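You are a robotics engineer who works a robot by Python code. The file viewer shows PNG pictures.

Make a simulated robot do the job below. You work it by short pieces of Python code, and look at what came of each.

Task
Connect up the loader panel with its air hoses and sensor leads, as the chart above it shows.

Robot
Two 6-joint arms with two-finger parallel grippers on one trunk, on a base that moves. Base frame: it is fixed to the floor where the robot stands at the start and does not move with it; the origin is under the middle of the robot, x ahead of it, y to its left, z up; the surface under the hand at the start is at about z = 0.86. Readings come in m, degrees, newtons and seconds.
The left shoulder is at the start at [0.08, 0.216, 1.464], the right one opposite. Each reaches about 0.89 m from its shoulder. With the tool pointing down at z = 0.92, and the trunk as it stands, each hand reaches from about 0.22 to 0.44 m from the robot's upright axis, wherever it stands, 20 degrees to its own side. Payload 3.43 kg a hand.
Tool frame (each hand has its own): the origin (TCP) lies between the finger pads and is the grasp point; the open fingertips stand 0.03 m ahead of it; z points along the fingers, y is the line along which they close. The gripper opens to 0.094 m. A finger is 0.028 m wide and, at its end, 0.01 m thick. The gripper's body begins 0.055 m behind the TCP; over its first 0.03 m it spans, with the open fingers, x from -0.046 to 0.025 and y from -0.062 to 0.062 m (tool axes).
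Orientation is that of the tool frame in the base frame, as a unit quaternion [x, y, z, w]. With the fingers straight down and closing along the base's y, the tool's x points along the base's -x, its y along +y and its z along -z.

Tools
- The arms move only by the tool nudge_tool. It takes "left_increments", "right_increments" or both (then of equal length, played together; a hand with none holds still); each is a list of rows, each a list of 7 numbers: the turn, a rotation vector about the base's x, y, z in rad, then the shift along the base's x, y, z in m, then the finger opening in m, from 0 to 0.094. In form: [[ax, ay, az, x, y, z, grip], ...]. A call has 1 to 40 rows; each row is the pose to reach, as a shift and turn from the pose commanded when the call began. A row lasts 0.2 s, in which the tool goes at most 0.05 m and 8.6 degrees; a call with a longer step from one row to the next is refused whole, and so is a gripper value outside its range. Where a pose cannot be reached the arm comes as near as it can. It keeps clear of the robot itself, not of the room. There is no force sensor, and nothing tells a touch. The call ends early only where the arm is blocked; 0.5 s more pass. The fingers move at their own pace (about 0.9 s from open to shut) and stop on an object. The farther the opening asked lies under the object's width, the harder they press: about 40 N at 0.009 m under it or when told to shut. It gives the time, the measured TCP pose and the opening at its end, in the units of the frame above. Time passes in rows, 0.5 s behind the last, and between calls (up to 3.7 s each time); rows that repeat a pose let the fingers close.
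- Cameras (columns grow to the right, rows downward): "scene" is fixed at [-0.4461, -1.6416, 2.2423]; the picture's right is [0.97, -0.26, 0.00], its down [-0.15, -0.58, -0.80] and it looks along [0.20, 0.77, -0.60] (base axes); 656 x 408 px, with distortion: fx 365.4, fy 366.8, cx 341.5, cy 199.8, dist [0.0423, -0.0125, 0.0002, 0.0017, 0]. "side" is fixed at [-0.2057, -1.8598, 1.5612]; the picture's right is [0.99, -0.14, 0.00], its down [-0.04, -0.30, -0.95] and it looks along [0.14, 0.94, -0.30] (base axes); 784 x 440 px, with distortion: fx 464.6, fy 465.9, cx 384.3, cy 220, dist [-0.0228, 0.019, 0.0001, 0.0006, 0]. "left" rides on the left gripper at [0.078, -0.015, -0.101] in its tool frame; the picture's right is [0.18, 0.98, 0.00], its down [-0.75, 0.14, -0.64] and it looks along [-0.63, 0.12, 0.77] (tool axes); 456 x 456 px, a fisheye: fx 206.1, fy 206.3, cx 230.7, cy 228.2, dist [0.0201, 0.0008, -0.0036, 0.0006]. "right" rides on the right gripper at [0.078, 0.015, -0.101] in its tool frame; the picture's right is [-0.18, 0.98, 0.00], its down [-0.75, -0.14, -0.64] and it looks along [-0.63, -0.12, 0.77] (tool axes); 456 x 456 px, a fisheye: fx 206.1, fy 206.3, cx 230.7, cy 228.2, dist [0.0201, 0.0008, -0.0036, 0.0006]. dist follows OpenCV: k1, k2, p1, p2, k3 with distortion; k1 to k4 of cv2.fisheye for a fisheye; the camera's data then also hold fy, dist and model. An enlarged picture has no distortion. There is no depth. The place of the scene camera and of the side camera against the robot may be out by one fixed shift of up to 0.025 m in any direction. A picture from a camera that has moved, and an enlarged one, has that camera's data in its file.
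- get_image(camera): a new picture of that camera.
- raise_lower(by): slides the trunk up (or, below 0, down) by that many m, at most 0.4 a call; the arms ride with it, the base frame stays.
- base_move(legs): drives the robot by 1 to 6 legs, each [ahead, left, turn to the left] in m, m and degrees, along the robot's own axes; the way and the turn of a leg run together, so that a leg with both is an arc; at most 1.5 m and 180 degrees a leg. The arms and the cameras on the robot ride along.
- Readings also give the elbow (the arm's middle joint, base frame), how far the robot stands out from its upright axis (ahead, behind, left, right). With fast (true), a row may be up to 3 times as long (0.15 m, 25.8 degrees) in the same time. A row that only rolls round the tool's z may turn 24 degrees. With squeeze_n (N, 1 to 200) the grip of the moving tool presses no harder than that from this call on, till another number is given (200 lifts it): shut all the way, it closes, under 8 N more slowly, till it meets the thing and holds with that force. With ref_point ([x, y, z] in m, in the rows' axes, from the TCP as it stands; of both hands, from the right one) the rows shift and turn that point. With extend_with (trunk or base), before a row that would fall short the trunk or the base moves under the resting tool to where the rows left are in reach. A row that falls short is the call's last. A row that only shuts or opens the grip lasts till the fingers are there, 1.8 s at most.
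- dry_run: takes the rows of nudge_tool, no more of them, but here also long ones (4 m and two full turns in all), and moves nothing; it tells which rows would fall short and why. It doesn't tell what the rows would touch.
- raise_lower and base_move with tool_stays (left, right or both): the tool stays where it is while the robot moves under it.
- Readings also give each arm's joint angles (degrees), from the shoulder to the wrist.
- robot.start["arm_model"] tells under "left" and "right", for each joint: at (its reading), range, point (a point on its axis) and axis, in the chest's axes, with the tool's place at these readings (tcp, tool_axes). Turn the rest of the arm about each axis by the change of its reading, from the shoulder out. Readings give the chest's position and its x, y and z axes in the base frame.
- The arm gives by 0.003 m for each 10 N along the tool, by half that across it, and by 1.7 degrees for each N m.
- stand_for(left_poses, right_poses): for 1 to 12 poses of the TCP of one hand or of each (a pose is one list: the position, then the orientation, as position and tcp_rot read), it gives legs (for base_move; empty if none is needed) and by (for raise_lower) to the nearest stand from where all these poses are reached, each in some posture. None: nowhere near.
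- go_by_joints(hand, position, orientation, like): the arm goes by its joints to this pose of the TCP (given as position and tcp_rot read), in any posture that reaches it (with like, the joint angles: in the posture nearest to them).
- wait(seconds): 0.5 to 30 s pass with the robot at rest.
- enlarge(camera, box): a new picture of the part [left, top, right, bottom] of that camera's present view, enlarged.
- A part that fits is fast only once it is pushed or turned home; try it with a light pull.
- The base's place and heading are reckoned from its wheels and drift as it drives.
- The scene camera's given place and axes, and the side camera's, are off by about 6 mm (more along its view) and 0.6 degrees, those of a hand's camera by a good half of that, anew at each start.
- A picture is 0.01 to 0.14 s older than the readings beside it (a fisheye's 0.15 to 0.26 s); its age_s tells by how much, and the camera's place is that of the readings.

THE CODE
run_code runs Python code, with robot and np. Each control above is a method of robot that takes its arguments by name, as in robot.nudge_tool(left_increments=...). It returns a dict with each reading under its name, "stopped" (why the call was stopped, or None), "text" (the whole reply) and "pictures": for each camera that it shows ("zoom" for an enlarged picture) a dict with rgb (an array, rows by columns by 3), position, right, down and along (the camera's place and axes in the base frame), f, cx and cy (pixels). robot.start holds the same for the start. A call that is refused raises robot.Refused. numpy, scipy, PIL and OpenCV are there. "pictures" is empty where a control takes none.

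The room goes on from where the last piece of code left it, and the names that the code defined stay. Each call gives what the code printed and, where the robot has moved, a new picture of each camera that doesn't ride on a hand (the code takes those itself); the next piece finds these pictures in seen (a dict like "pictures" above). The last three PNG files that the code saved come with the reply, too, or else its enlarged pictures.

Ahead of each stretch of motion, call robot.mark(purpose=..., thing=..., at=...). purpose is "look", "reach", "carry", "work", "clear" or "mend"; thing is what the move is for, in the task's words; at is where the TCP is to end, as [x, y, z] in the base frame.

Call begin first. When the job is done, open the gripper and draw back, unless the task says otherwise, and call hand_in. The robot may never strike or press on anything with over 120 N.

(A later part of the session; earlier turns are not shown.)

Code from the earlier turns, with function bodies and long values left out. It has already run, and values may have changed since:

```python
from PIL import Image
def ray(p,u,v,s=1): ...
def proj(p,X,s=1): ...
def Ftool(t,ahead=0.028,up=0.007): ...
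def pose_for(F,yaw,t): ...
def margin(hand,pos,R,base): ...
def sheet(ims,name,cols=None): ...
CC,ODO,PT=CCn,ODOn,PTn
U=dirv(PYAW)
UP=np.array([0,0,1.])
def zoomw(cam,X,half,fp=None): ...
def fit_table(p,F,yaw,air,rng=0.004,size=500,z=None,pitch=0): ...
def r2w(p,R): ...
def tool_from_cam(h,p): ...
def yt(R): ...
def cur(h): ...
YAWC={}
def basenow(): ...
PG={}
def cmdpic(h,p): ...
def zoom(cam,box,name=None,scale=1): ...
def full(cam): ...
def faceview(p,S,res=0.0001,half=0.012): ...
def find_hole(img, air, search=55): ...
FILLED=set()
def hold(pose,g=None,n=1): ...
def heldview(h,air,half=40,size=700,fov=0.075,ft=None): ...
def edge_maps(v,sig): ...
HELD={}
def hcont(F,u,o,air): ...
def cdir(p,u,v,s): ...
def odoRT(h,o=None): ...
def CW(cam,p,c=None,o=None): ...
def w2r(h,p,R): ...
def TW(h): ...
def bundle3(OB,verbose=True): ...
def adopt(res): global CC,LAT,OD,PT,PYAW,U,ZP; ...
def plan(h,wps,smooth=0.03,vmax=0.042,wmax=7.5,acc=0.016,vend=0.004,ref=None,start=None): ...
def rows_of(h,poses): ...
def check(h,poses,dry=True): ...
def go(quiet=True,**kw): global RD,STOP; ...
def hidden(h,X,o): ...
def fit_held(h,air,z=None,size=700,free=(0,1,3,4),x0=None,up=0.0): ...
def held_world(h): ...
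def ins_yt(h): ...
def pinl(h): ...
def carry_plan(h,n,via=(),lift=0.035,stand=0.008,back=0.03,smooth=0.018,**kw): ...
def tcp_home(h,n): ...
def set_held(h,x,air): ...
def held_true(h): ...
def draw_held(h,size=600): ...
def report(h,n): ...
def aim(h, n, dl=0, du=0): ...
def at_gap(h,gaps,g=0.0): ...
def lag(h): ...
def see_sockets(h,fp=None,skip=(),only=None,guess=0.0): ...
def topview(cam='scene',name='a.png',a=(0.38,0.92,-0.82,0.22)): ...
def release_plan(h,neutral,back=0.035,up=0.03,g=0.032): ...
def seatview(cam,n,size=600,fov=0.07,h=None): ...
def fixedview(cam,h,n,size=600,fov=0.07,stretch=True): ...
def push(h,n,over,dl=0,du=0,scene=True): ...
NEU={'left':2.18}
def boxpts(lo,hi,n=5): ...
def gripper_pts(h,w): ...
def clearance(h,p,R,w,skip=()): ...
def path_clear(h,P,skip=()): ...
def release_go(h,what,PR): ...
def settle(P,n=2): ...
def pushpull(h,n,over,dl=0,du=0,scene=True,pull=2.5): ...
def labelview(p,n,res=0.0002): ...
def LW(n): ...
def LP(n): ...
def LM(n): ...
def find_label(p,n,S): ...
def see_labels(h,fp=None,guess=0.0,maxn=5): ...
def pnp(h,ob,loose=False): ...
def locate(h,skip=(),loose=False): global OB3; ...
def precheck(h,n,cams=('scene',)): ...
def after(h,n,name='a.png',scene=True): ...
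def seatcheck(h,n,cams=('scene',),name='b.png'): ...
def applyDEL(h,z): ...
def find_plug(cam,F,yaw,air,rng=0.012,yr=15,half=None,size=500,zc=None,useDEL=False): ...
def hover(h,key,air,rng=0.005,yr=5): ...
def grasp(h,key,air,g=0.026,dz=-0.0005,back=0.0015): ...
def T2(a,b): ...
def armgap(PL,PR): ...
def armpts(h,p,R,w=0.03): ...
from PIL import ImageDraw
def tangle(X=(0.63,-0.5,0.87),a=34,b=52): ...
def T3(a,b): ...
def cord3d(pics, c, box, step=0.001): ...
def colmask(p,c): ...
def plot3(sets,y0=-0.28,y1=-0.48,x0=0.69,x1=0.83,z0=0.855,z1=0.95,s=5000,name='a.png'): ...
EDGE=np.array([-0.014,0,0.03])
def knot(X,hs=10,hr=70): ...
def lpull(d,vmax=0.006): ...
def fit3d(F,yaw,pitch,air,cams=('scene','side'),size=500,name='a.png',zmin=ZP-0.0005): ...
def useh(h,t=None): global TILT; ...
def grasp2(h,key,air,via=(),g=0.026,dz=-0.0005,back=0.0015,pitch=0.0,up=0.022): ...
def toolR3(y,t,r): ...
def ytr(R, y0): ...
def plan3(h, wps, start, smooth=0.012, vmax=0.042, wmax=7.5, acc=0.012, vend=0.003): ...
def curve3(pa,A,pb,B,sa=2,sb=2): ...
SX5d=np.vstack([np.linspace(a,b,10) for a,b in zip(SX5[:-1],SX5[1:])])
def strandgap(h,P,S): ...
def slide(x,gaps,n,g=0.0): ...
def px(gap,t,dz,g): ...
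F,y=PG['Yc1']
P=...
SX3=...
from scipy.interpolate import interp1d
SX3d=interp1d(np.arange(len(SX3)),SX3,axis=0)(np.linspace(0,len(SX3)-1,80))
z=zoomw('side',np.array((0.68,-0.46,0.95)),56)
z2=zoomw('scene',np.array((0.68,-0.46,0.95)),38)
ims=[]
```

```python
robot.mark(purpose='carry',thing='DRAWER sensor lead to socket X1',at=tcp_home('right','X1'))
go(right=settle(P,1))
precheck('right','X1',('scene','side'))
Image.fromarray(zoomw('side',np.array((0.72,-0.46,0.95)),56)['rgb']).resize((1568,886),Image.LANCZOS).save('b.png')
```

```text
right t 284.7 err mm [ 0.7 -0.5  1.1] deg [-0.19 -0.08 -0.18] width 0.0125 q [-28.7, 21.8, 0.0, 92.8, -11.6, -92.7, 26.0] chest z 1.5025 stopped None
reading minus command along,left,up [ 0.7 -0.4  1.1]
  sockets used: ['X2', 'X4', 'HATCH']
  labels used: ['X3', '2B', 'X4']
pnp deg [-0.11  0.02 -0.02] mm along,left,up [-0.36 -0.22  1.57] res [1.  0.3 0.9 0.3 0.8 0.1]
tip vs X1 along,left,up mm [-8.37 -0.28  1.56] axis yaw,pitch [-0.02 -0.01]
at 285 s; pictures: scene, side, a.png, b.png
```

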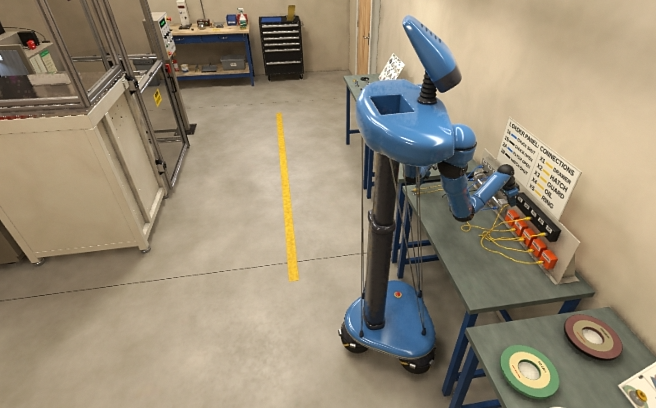

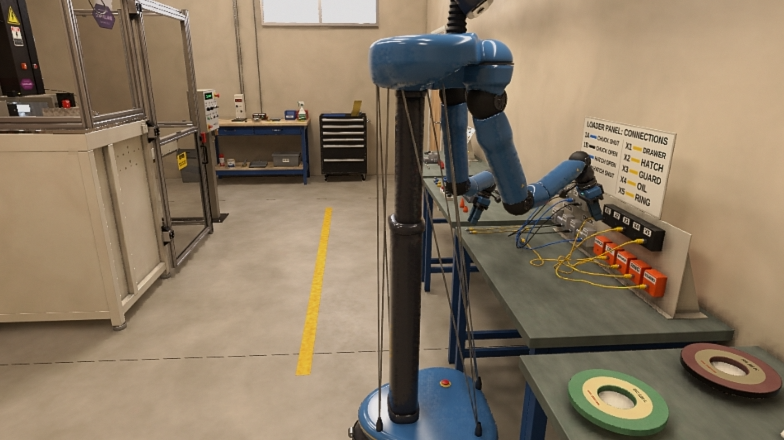

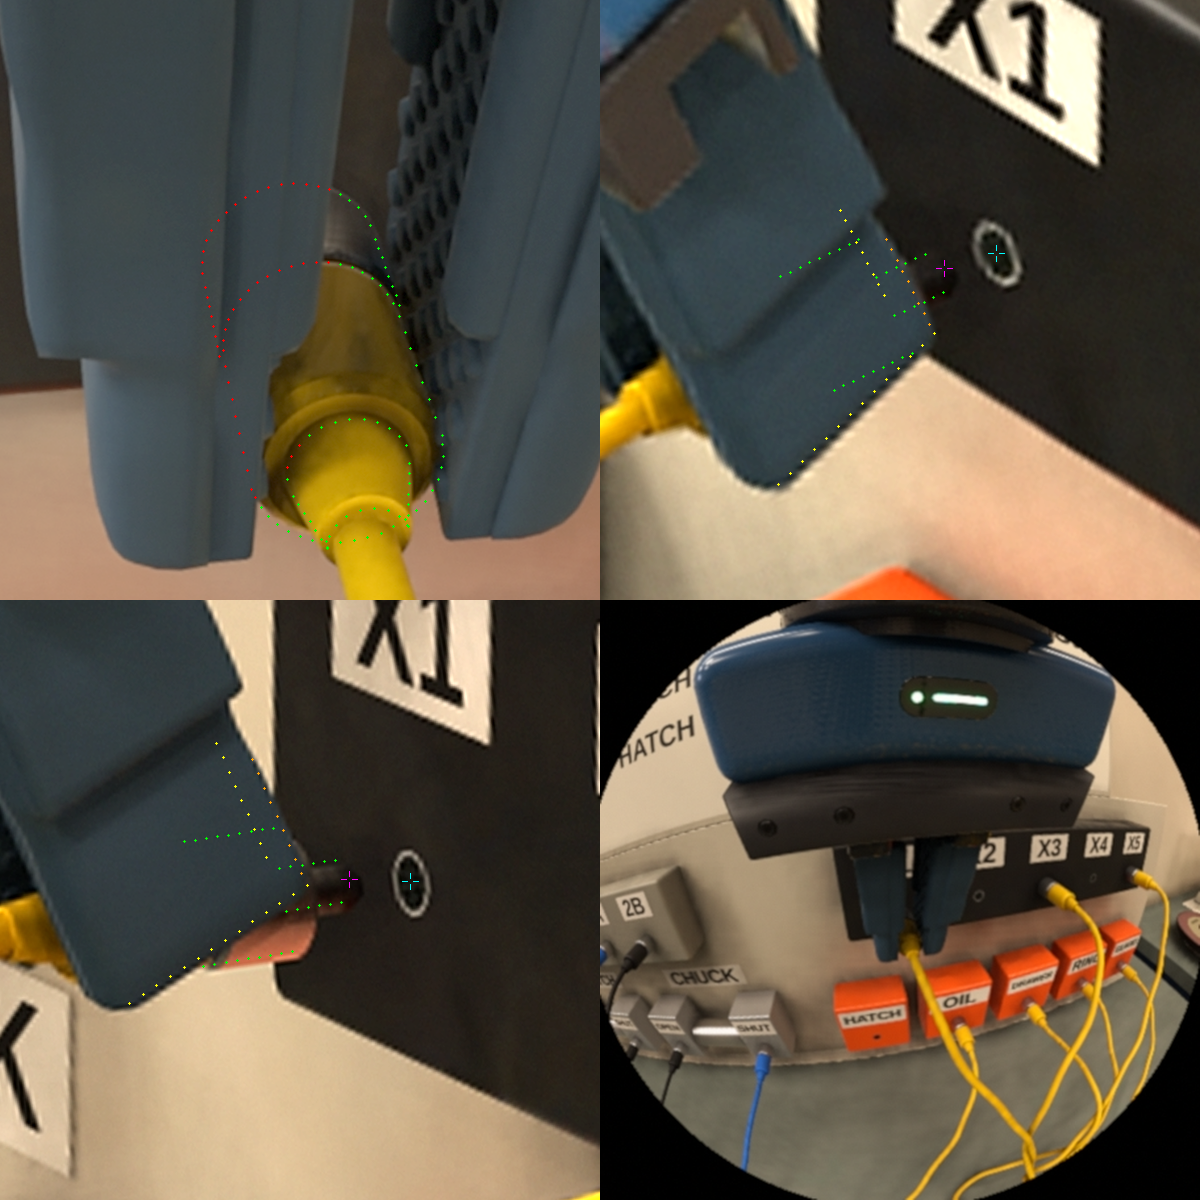

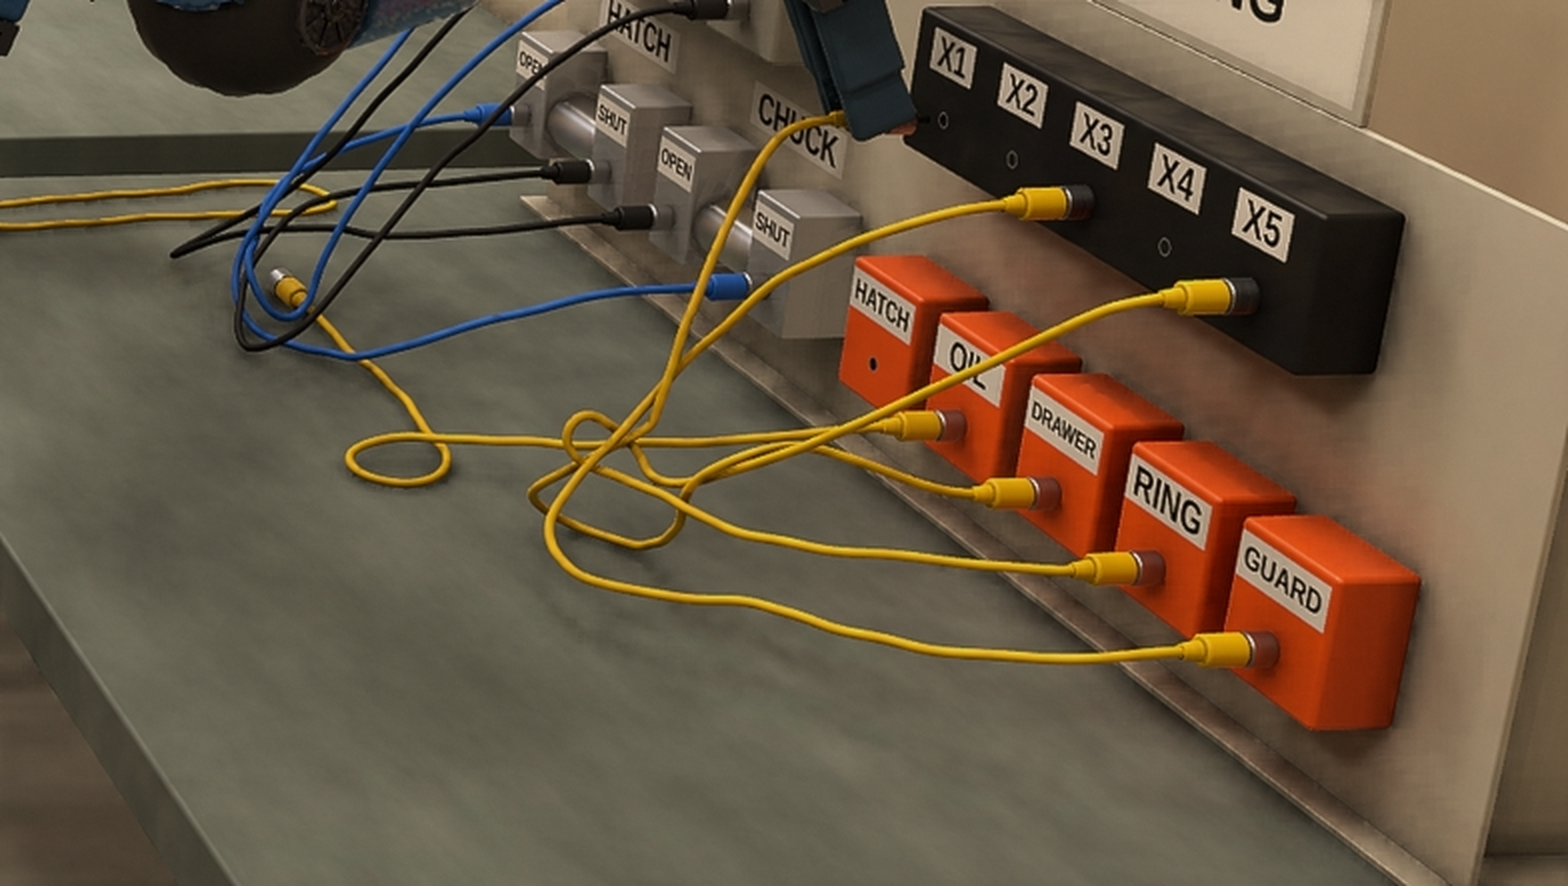

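```python
robot.mark(purpose='work',thing='press the plug home in X1 and pull-test it',at=tcp_home('right','X1'))
pushpull('right','X1',6.5,du=0.8,scene=('scene','side'),pull=2.3)
```

```text
right t 287.5 err mm [ 2.6  0.2 -0.3] deg [-0.28 -0.2  -0.33] width 0.0125 q [-28.0, 24.0, 0.0, 89.1, -11.6, -91.1, 25.8] chest z 1.502 stopped None
reading minus command along,left,up [ 2.6  0.4 -0.3]
  sockets used: ['X2', 'X4', 'HATCH']
  labels used: ['X2', 'X3', 'X4']
pnp deg [-0.18 -0.05 -0.12] mm along,left,up [ 1.83 -0.3   1.11] res [1.9 0.6 0.4 0.8 1.8 1.1]
tip vs X1 along,left,up mm [ 8.56 -0.18  0.4 ] axis yaw,pitch [-0.11  0.08]
gap of ferrule mm 0.44
at 288 s; pictures: scene, side, a.png
```

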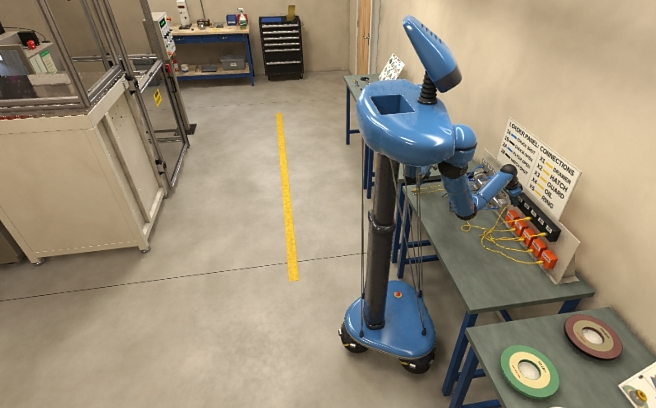

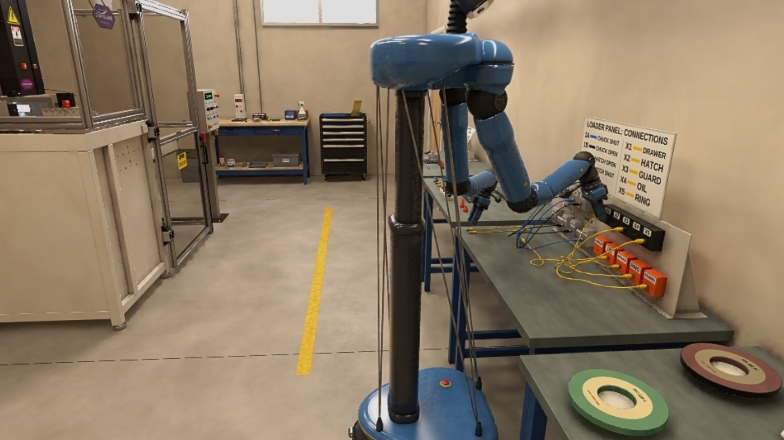

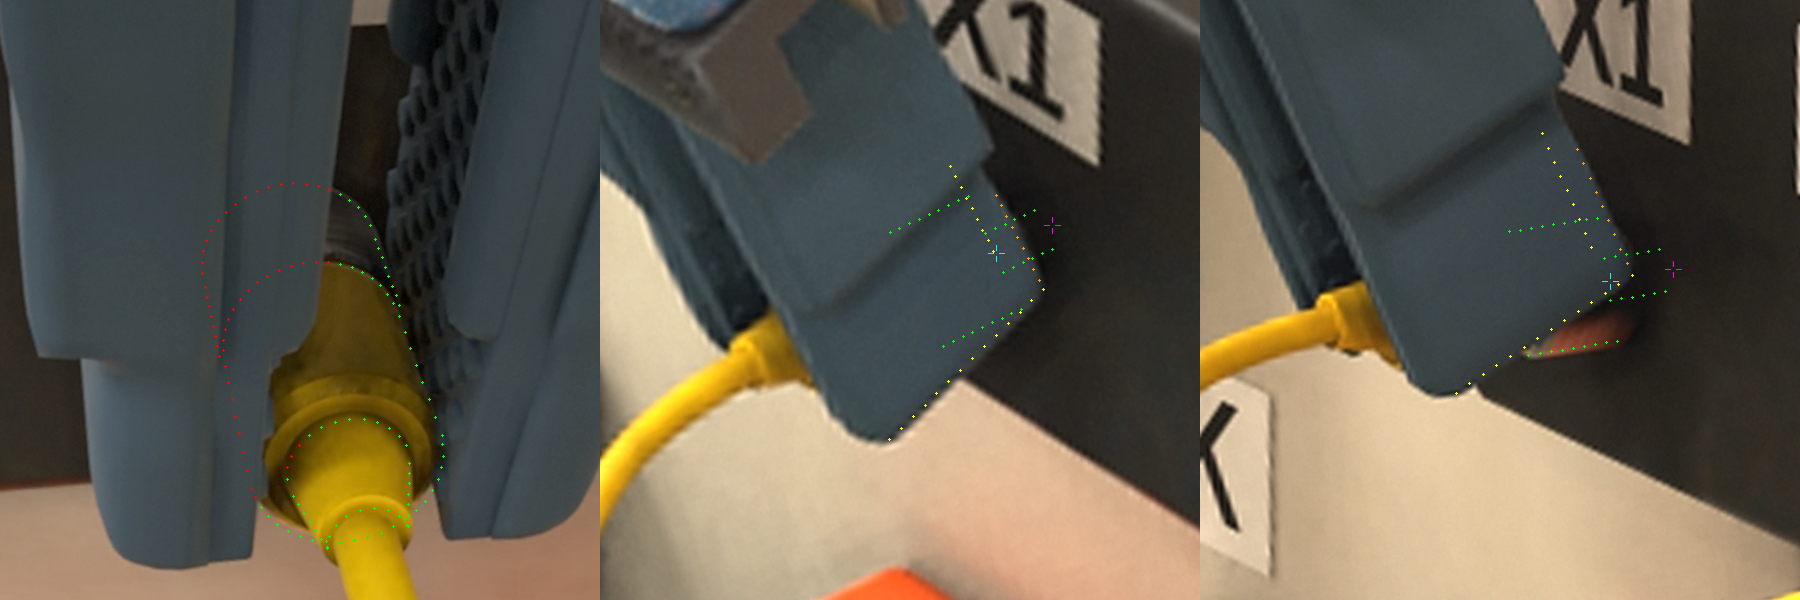

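```python
FILLED.add('X1')
tangle((0.66,-0.16,0.88),30,44)
topview('side','c.png')
```

```text
at 288 s; pictures: a.png, b.png, c.png
```

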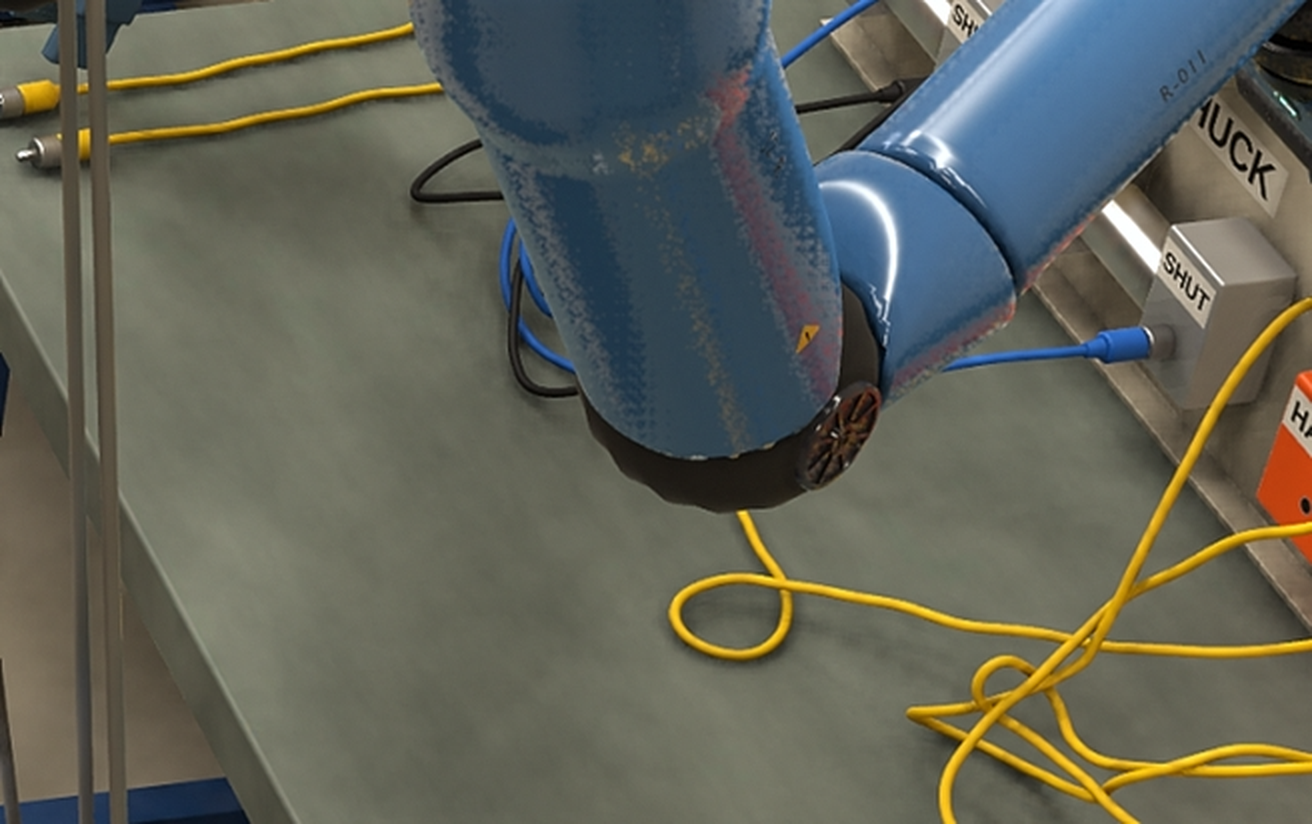

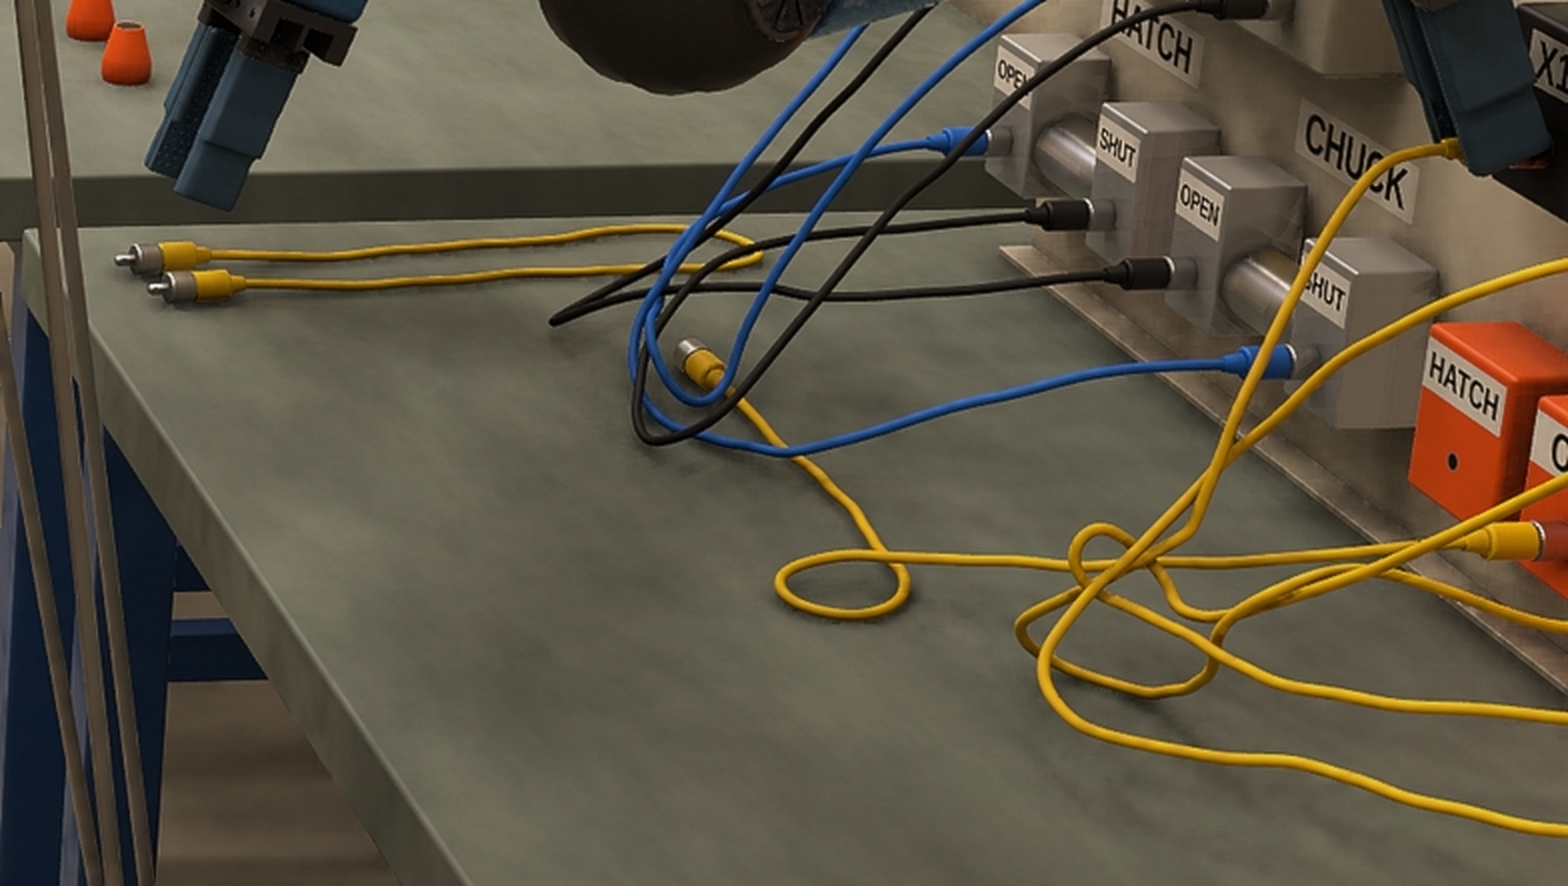

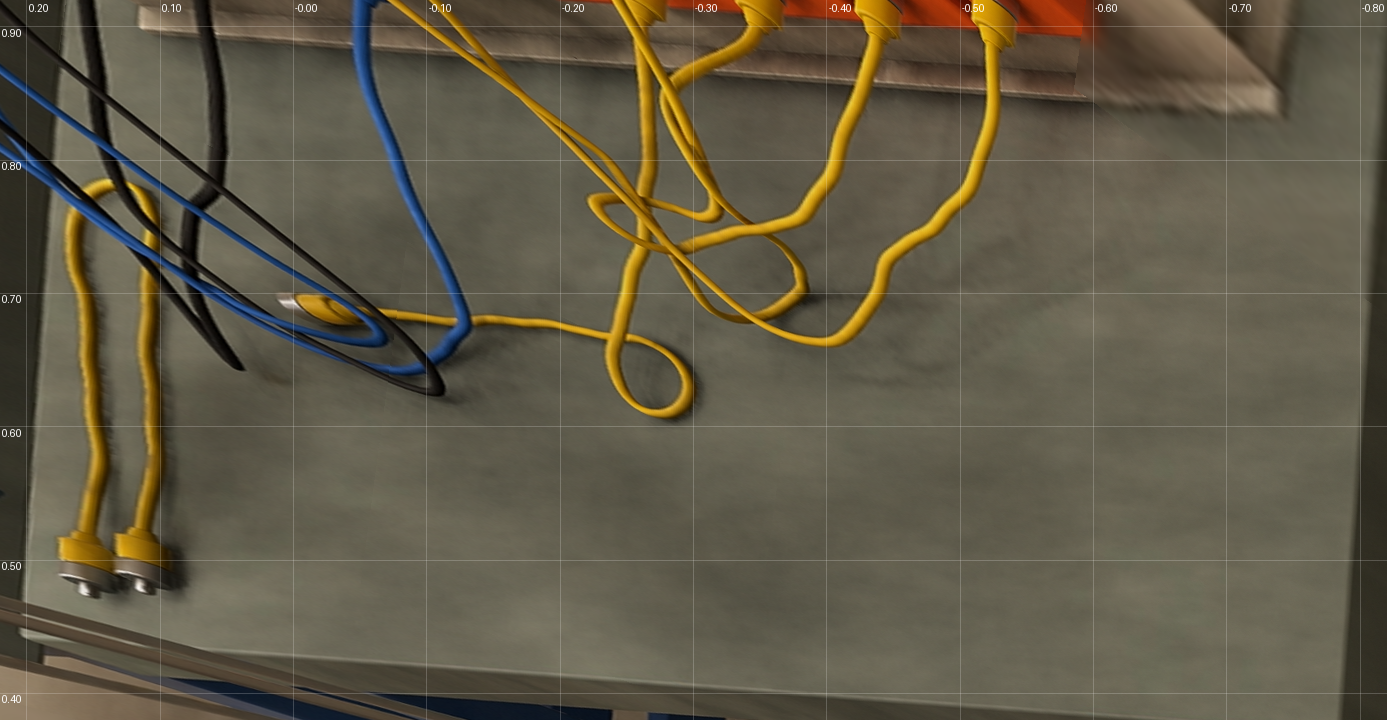

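```python
pa=zoomw('scene',np.array((0.66,-0.16,0.88)),30); pb=zoomw('side',np.array((0.66,-0.16,0.88)),44)
print(pa['rgb'].shape,pb['rgb'].shape, EDGE, Ftool(25))
SX1=curve3(pa,[(1305,304),(1262,340),(1215,415),(1170,505),(1127,592),(1090,658)],pb,[(1445,148),(1400,158),(1360,195),(1300,280),(1250,390),(1215,480),(1190,530),(1150,555),(1100,582)],1312/pa['rgb'].shape[1],1568/pb['rgb'].shape[1])
print(np.round(SX1,3))
SO=curve3(pa,[(742,515),(762,552),(786,600),(745,657),(675,615),(730,579),(800,587),(900,606),(1000,630),(1200,651)],pb,[(800,460),(850,503),(885,552),(906,585),(880,610),(830,612),(785,595),(785,570),(830,555),(900,557),(1000,563),(1200,562),(1400,549),(1460,545)],1312/pa['rgb'].shape[1],1568/pb['rgb'].shape[1])
print(np.round(SO,3))
def onz(p,u,v,s,z):
    o,d=ray(p,u,v,s); return o+d*(z-o[2])/d[2]
for uv in [(690,350),(722,382),(760,425),(800,460),(830,485),(855,508),(870,532)]: print(uv,np.round(onz(pb,*uv,1568/pb['rgb'].shape[1],0.8625),4))
for uv in [(742,515),(752,535),(762,552),(775,570)]: print(uv,np.round(onz(pa,*uv,1312/pa['rgb'].shape[1],0.8625),4))
print({k:np.round(v,3) for k,v in PT.items()})
```

```text
(412, 656, 3) (443, 784, 3) [-0.014  0.     0.03 ] [-0.0143  0.      0.0355]
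[[ 0.793 -0.351  1.061]
 [ 0.779 -0.351  1.046]
 [ 0.752 -0.368  1.026]
 [ 0.73  -0.385  0.999]
 [ 0.712 -0.397  0.968]
 [ 0.699 -0.403  0.942]]
[[ 0.666 -0.221  0.873]
 [ 0.672 -0.232  0.86 ]
 [ 0.661 -0.269  0.867]
 [ 0.594 -0.338  0.909]
 [ 0.619 -0.256  0.856]
 [ 0.64  -0.257  0.873]
 [ 0.663 -0.273  0.877]
 [ 0.69  -0.302  0.885]
 [ 0.71  -0.34   0.9  ]
 [ 0.761 -0.391  0.922]]
(690, 350) [0.6942 0.0037 0.8625]
(722, 382) [ 0.6908 -0.0376  0.8625]
(760, 425) [ 0.6844 -0.0904  0.8625]
(800, 460) [ 0.6831 -0.132   0.8625]
(830, 485) [ 0.6829 -0.1608  0.8625]
(855, 508) [ 0.6816 -0.1865  0.8625]
(870, 532) [ 0.6758 -0.212   0.8625]
(742, 515) [ 0.6745 -0.2102  0.8625]
(752, 535) [ 0.6719 -0.2232  0.8625]
(762, 552) [ 0.6704 -0.2343  0.8625]
(775, 570) [ 0.6697 -0.2463  0.8625]
{'1A': array([0.874, 0.022, 1.065]), '1B': array([ 0.869, -0.038,  1.065]), '2A': array([ 0.865, -0.098,  1.065]), '2B': array([ 0.861, -0.158,  1.065]), 'Ba1': array([ 0.71 , -0.372,  0.867]), 'Ba2': array([ 0.74 , -0.38 ,  0.866]), 'Bb1': array([ 0.791, -0.278,  0.867]), 'Bb2': array([ 0.775, -0.314,  0.867]), 'CO': array([ 0.864, -0.108,  0.93 ]), 'CS': array([ 0.856, -0.218,  0.93 ]), 'DRAWER': array([ 0.836, -0.489,  0.93 ]), 'GUARD': array([ 0.825, -0.649,  0.93 ]), 'HATCH': array([ 0.848, -0.33 ,  0.93 ]), 'HO': array([0.878, 0.081, 0.93 ]), 'HS': array([ 0.87 , -0.028,  0.93 ]), 'Ka1': array([0.758, 0.003, 0.866]), 'Ka2': array([ 0.785, -0.029,  0.866]), 'Kb1': array([ 0.479, -0.479,  0.866]), 'Kb2': array([ 0.519, -0.476,  0.867]), 'OIL': array([ 0.842, -0.409,  0.93 ]), 'RING': array([ 0.831, -0.569,  0.93 ]), 'X1': array([ 0.846, -0.357,  1.065]), 'X2': array([ 0.842, -0.417,  1.065]), 'X3': array([ 0.837, -0.477,  1.065]), 'X4': array([ 0.833, -0.537,  1.065]), 'X5': array([ 0.829, -0.596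,  1.065]), 'Ya1': array([0.475, 0.105, 0.867]), 'Ya2': array([0.473, 0.147, 0.867]), 'Yb1': array([ 0.8  , -0.481,  0.867]), 'Yb2': array([ 0.821, -0.518,  0.867]), 'Yc1': array([ 0.448, -0.695,  0.866]), 'Yc2': array([ 0.464, -0.742,  0.867]), 'Yd1': array([0.602, 0.054, 0.867]), 'Yd2': array([0.641, 0.064, 0.867]), 'Ye1': array([ 0.588, -0.322,  0.867]), 'Ye2': array([ 0.627, -0.331,  0.866]), 'fLf': array([ 0.457, -0.005,  0.969]), 'fRf': array([ 0.375, -0.366,  0.969]), 'fRn': array([ 0.375, -0.469,  0.969])}
at 288 s; pictures: 1727_zoom.png, 1729_zoom.png
```

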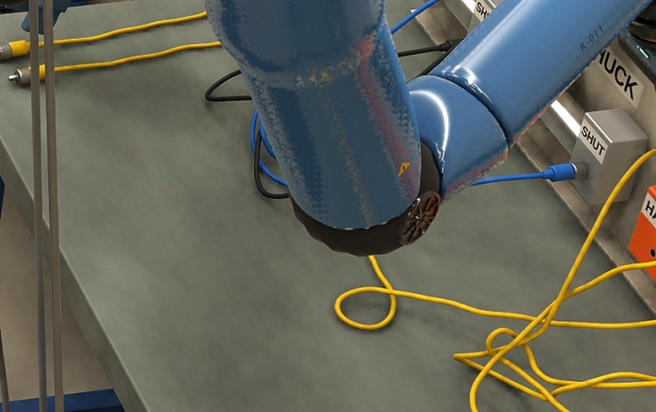

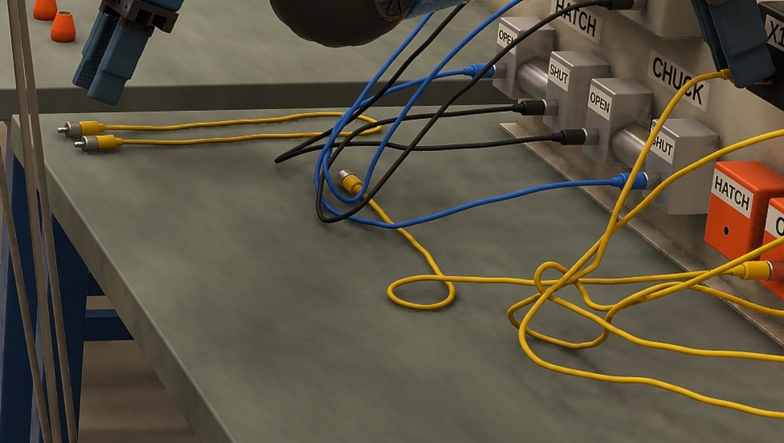

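```python
h='right'; useh(h,25)
def dens(S,n=80): return interp1d(np.arange(len(S)),np.array(S),axis=0)(np.linspace(0,len(S)-1,n))
SX1d=dens(np.vstack([[0.81,-0.354,1.0647],SX1,[0.68,-0.42,0.91]]))
TIP=np.array([0,0,0.03])
a=at_gap(h,[NEU[h]+0.5]); PR=a+hold(a[0],0.03)
Fh=PT['X1']; y0,t0=yt(a[0][1])
PR+=plan(h,[(Fh-U*0.04+UP*0.028,y0,t0,0.03)],start=PR[-1],vend=0.01)
CG=np.array([0.677,-0.205,0.8592])
P2=plan(h,[(np.array([0.74,-0.30,1.08]),15,17,0.03),(np.array([0.685,-0.235,0.985]),60,4,0.03),(CG+[0,0,0.04],76,0,0.03),(CG,76,0,0.03)],start=PR[-1],ref=TIP,smooth=0.015,acc=0.012,vend=0.003)
check(h,PR+P2); path_clear(h,PR+P2); strandgap(h,PR+P2,SX1d)
S2B=dens([[0.82,-0.155,1.065],[0.785,-0.152,1.045],[0.75,-0.145,1.0],[0.69,-0.13,0.93],[0.63,-0.115,0.866]]); SCS=dens([[0.815,-0.215,0.93],[0.78,-0.2,0.92],[0.74,-0.16,0.895],[0.68,-0.135,0.866]])
strandgap(h,P2,S2B); strandgap(h,P2,SCS)
P3=plan(h,[(CG+[-0.002,-0.012,0.028],76,0,0),(np.array([0.66,-0.275,0.898]),72,0,0),(np.array([0.615,-0.35,0.895]),58,0,0),(np.array([0.555,-0.405,0.872]),48,0,0)],start=hold(P2[-1],0.0)[0],ref=TIP,smooth=0.012,vmax=0.022,acc=0.006,vend=0.003)
check(h,P3,dry=False); strandgap(h,P3,SX1d); strandgap(h,P3,SX3d)
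armgap([TW('left')+(0.03,182.)],P2+P3)
im=Image.fromarray(pb['rgb']); d=ImageDraw.Draw(im)
for S in (SX1d,S2B,SCS):
    for q in proj(pb,S[::4]): d.ellipse([q[0]-1,q[1]-1,q[0]+1,q[1]+1],fill=(0,255,0))
for q in proj(pb,np.array([x[0]+x[1]@TIP for x in P2+P3])): d.ellipse([q[0]-2,q[1]-2,q[0]+2,q[1]+2],fill=(255,0,0))
im.resize((1568,886)).save('a.png')
```

```text
right 22 rows; least joint margin 11.0 at row 9 [ -34.   20.    0.  100.    3. -104.  -10.]
every row is in reach
clear mm: {'up': (np.float64(5.9), 1), 'X1': (np.float64(-0.5), 0)}
strand gap mm [  7.  15.  14.  23.  32.  33.  32.  32.  42.  52.  59.  68.  77.  87.  87.  91. 100. 112. 108. 106. 105. 104.]
strand gap mm [173. 165. 153. 139. 127. 119. 113. 107. 101.  96.  86.  63.  43.  32.  30.  30.  30.]
strand gap mm [194. 190. 186. 180. 172. 160. 149. 138. 125. 112.  99.  77.  60.  50.  47.  46.  46.]
right 16 rows; least joint margin 20.9 at row 9 [-34.   3.   0.  91.   0. -94.  27.]
strand gap mm [103. 101.  98.  95.  80.  69.  60.  55.  57.  58.  60.  66.  72.  77.  80.  81.]
strand gap mm [141. 140. 135. 124. 115. 111. 105.  87.  73.  63.  53.  48.  48.  49.  49.  49.]
least gap between arms mm 209 at row 14
at 288 s; pictures: scene, side, a.png
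```

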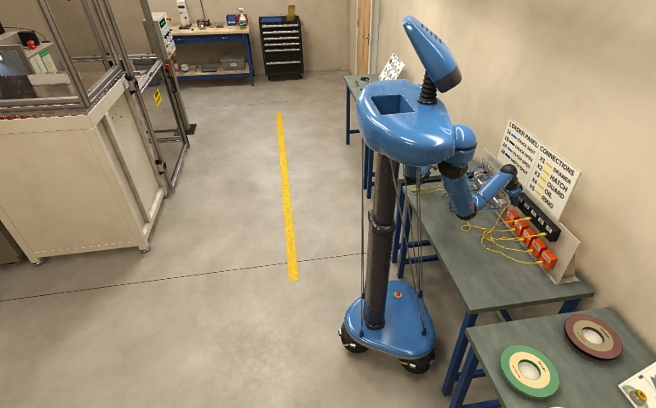

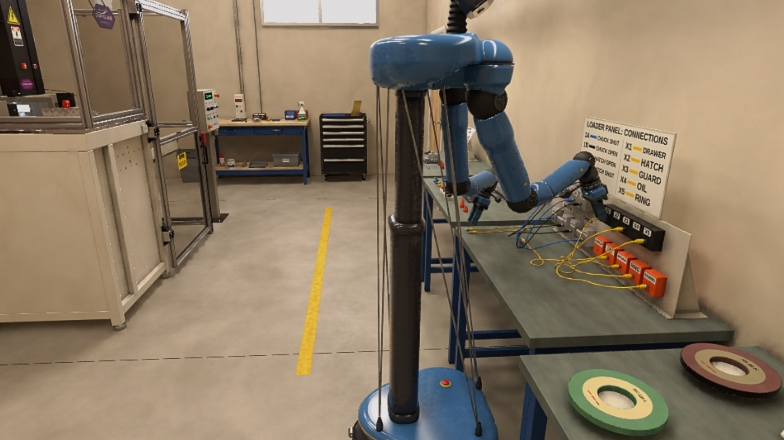

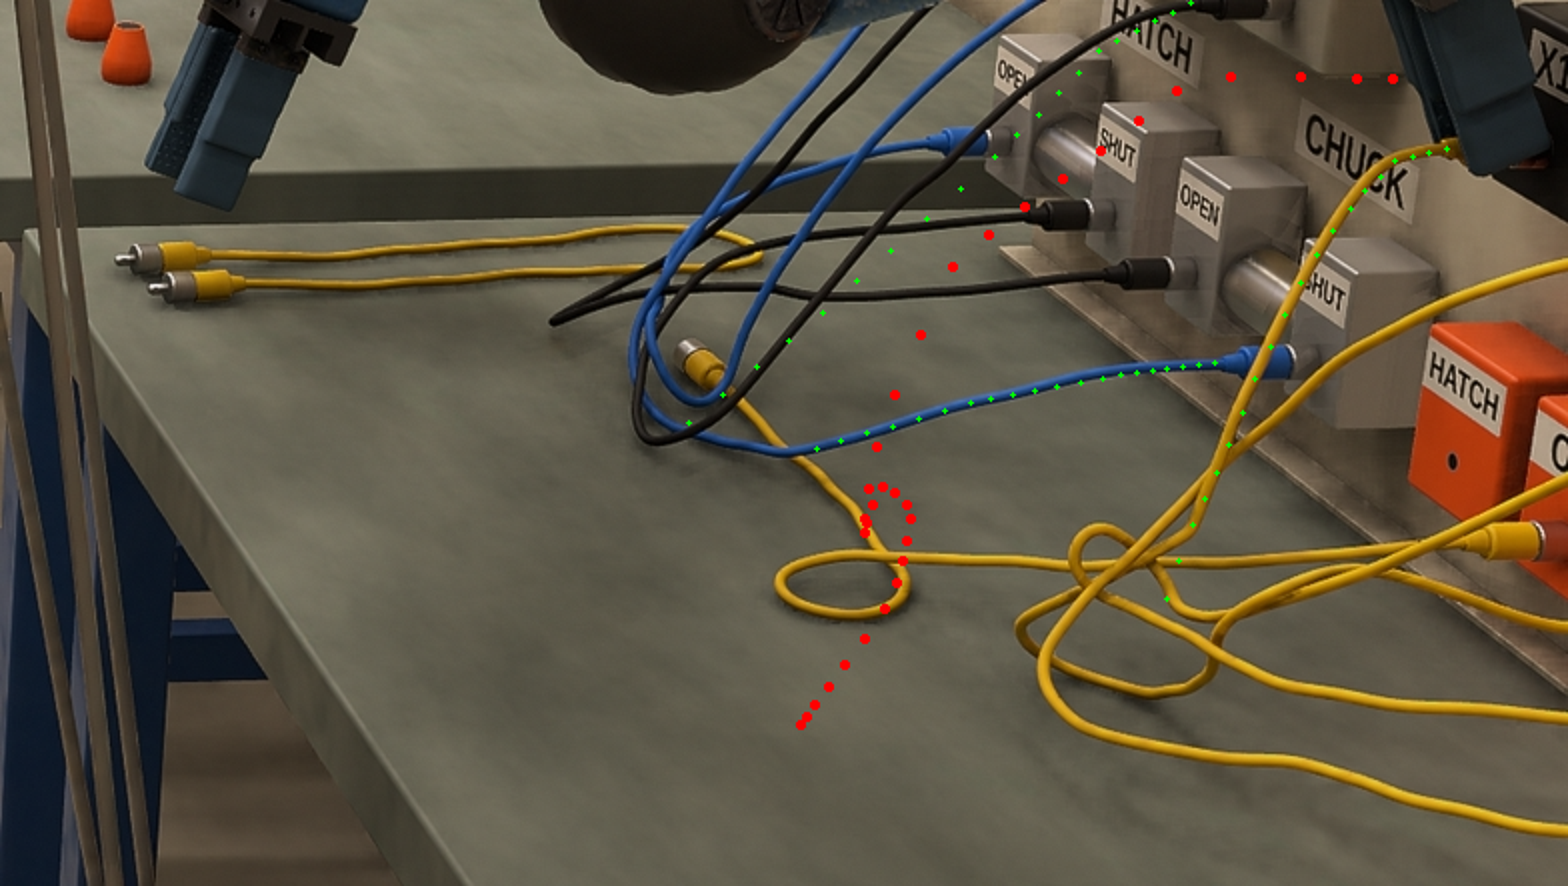

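```python
release_go('right','plug in X1',PR)
P2=plan(h,[(np.array([0.74,-0.30,1.08]),15,17,0.03),(np.array([0.683,-0.235,0.985]),60,4,0.03),(CG+[0,0,0.04],76,0,0.03),(CG,76,0,0.03)],ref=TIP,smooth=0.015,acc=0.012,vend=0.003)
P2+=hold(P2[-1])+hold(P2[-1],0.0,2)
assert check(h,P2)
robot.mark(purpose='reach',thing='cord of the OIL sensor lead, whose plug lies under the air hoses',at=P2[-1][0].tolist())
go(right=P2)
locate(h)
fp=full(h); z=zoomw(h,CG+[0,0,0.003],45)
sheet([Image.fromarray(np.rot90(fp['rgb'],2)).resize((800,800),Image.LANCZOS),Image.fromarray(np.rot90(z['rgb'],2)).resize((800,800),Image.LANCZOS)],'a.png')
sheet([seatview(c,n,450) for n in ('X1','X3','DRAWER','X5') for c in ('side',)],'b.png')
Image.fromarray(zoomw('side',np.array((0.66,-0.16,0.88)),44)['rgb']).resize((1568,886),Image.LANCZOS).save('c.png')
```

```text
right t 289.4 err mm [-1.4  0.7  0.6] deg [-0.14  0.16  0.16] width 0.0304 q [-29.9, 20.9, 0.0, 99.6, -12.0, -98.8, 25.6] chest z 1.5025 stopped None
right 20 rows; least joint margin 11.2 at row 4 [ -34.   20.    0.  100.    3. -104.  -10.]
every row is in reach
right t 293.9 err mm [0.7 2.1 0.4] deg [-0.34 -0.12  0.14] width 0.0035 q [-45.0, 32.6, 0.0, 41.5, -0.3, -74.2, -35.2] chest z 1.5025 stopped None
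  sockets used: []
  labels used: []
no landmarks seen
at 294 s; pictures: scene, side, a.png, b.png, c.png
```

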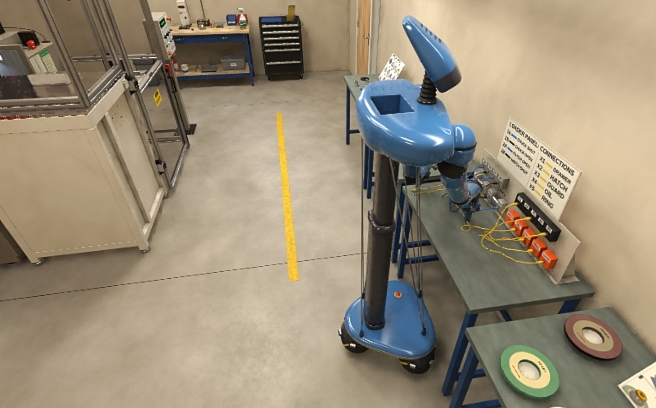

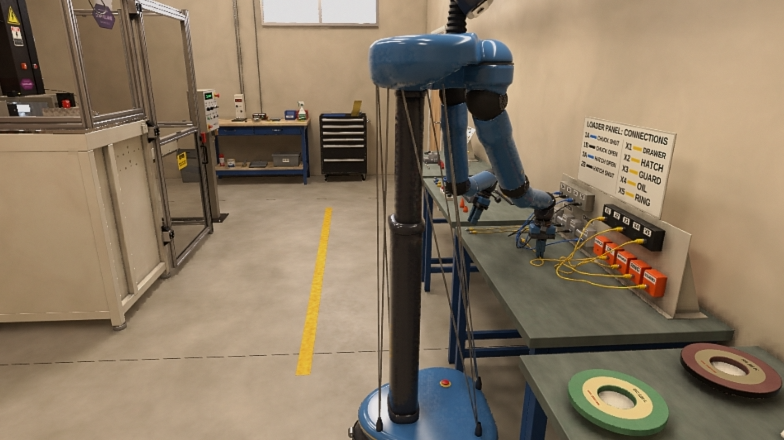

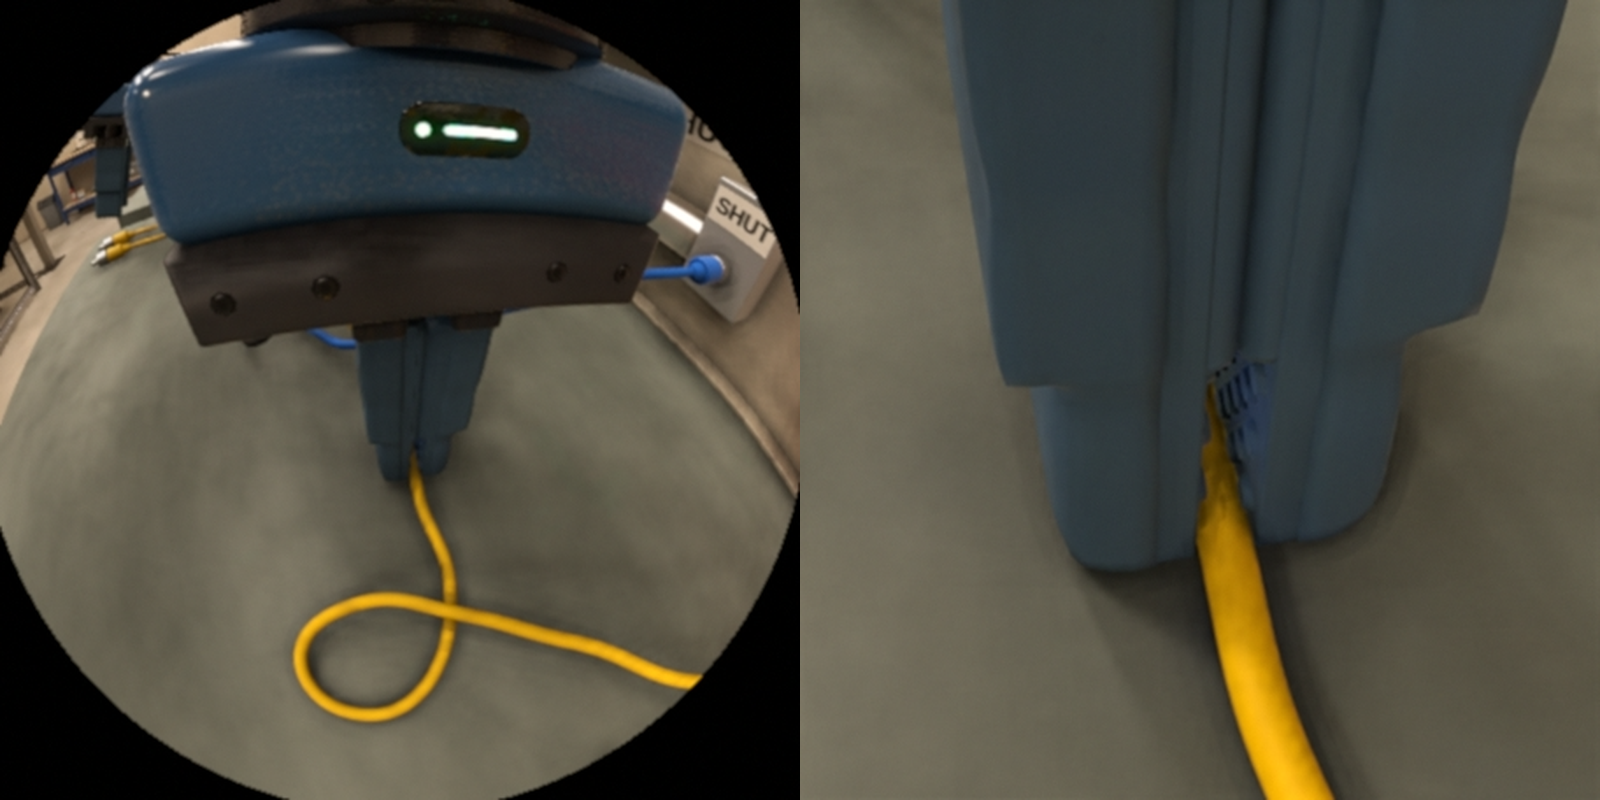

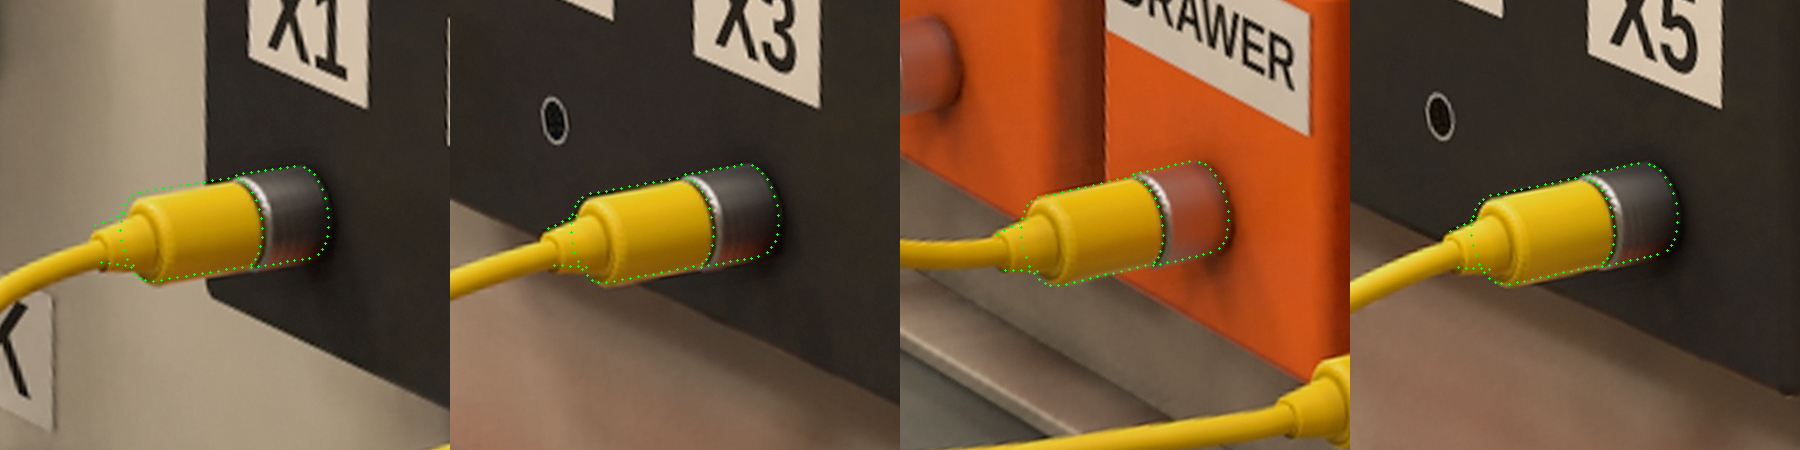

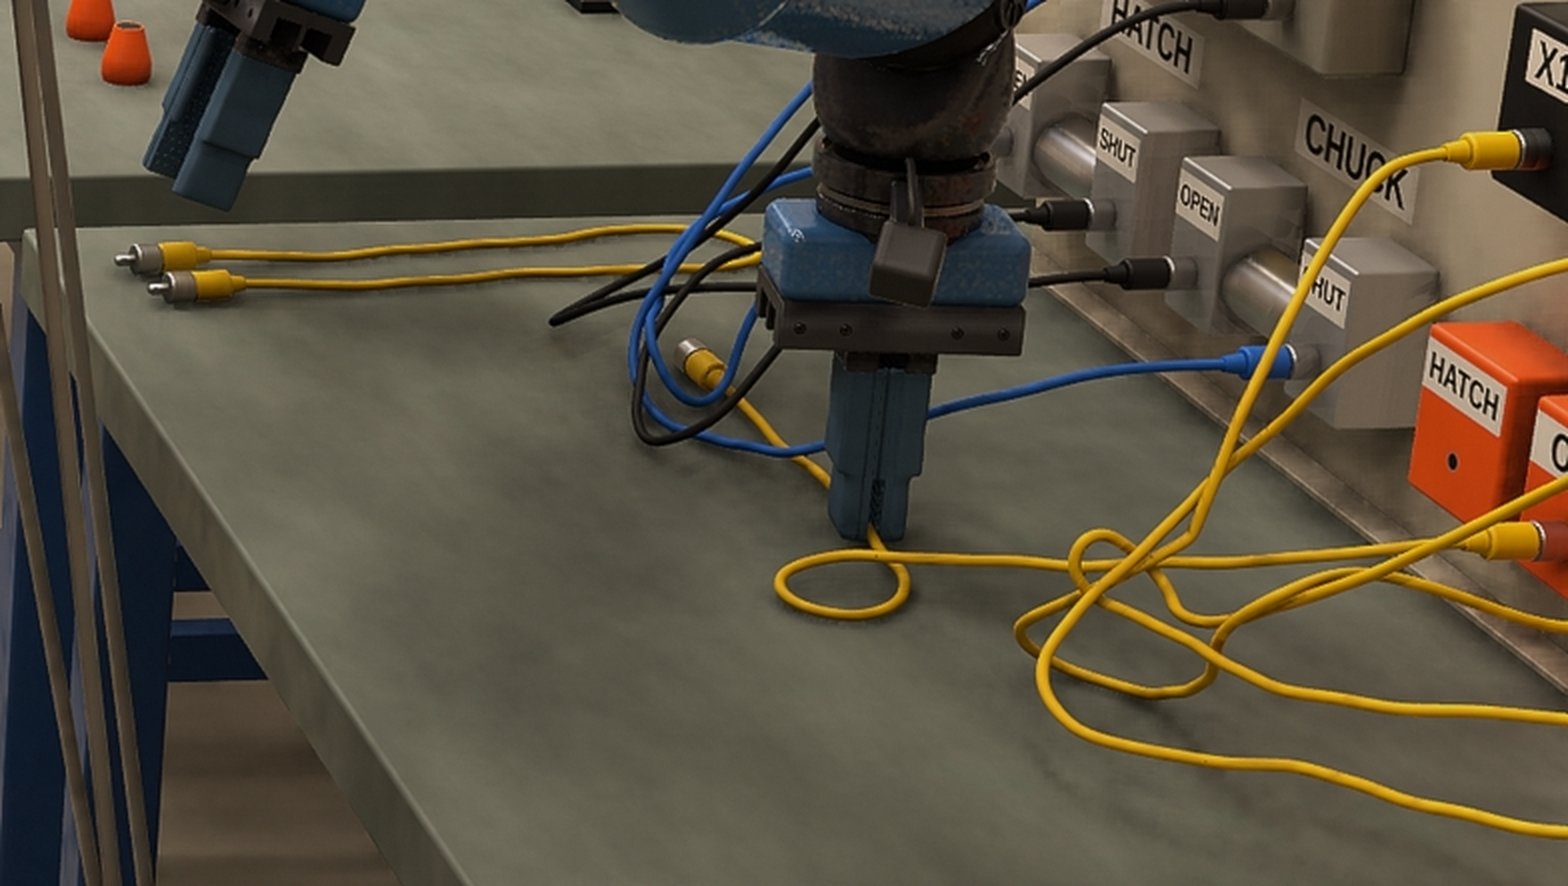

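```python
P3=plan(h,[(CG+[-0.002,-0.012,0.026],76,0,0),(np.array([0.66,-0.275,0.896]),72,0,0),(np.array([0.612,-0.345,0.893]),58,0,0),(np.array([0.55,-0.395,0.872]),46,0,0)],ref=TIP,smooth=0.012,vmax=0.022,acc=0.006,vend=0.003)
assert check(h,P3)
robot.mark(purpose='work',thing='draw the OIL sensor lead out from under the air hoses',at=P3[-1][0].tolist())
go(right=P3)
tangle((0.64,-0.24,0.88),32,46)
Image.fromarray(np.rot90(full(h)['rgb'],2)).resize((900,900),Image.LANCZOS).save('c.png')
```

```text
right 16 rows; least joint margin 21.4 at row 9 [-35.   3.   0.  90.  -0. -94.  26.]
every row is in reach
right t 297.6 err mm [-0.   0.5 -0.4] deg [ 0.09 -0.21  0.  ] width 0.0035 q [-33.4, -7.9, 0.0, 98.8, -0.1, -90.7, -16.8] chest z 1.5025 stopped None
at 298 s; pictures: scene, side, a.png, b.png, c.png
```

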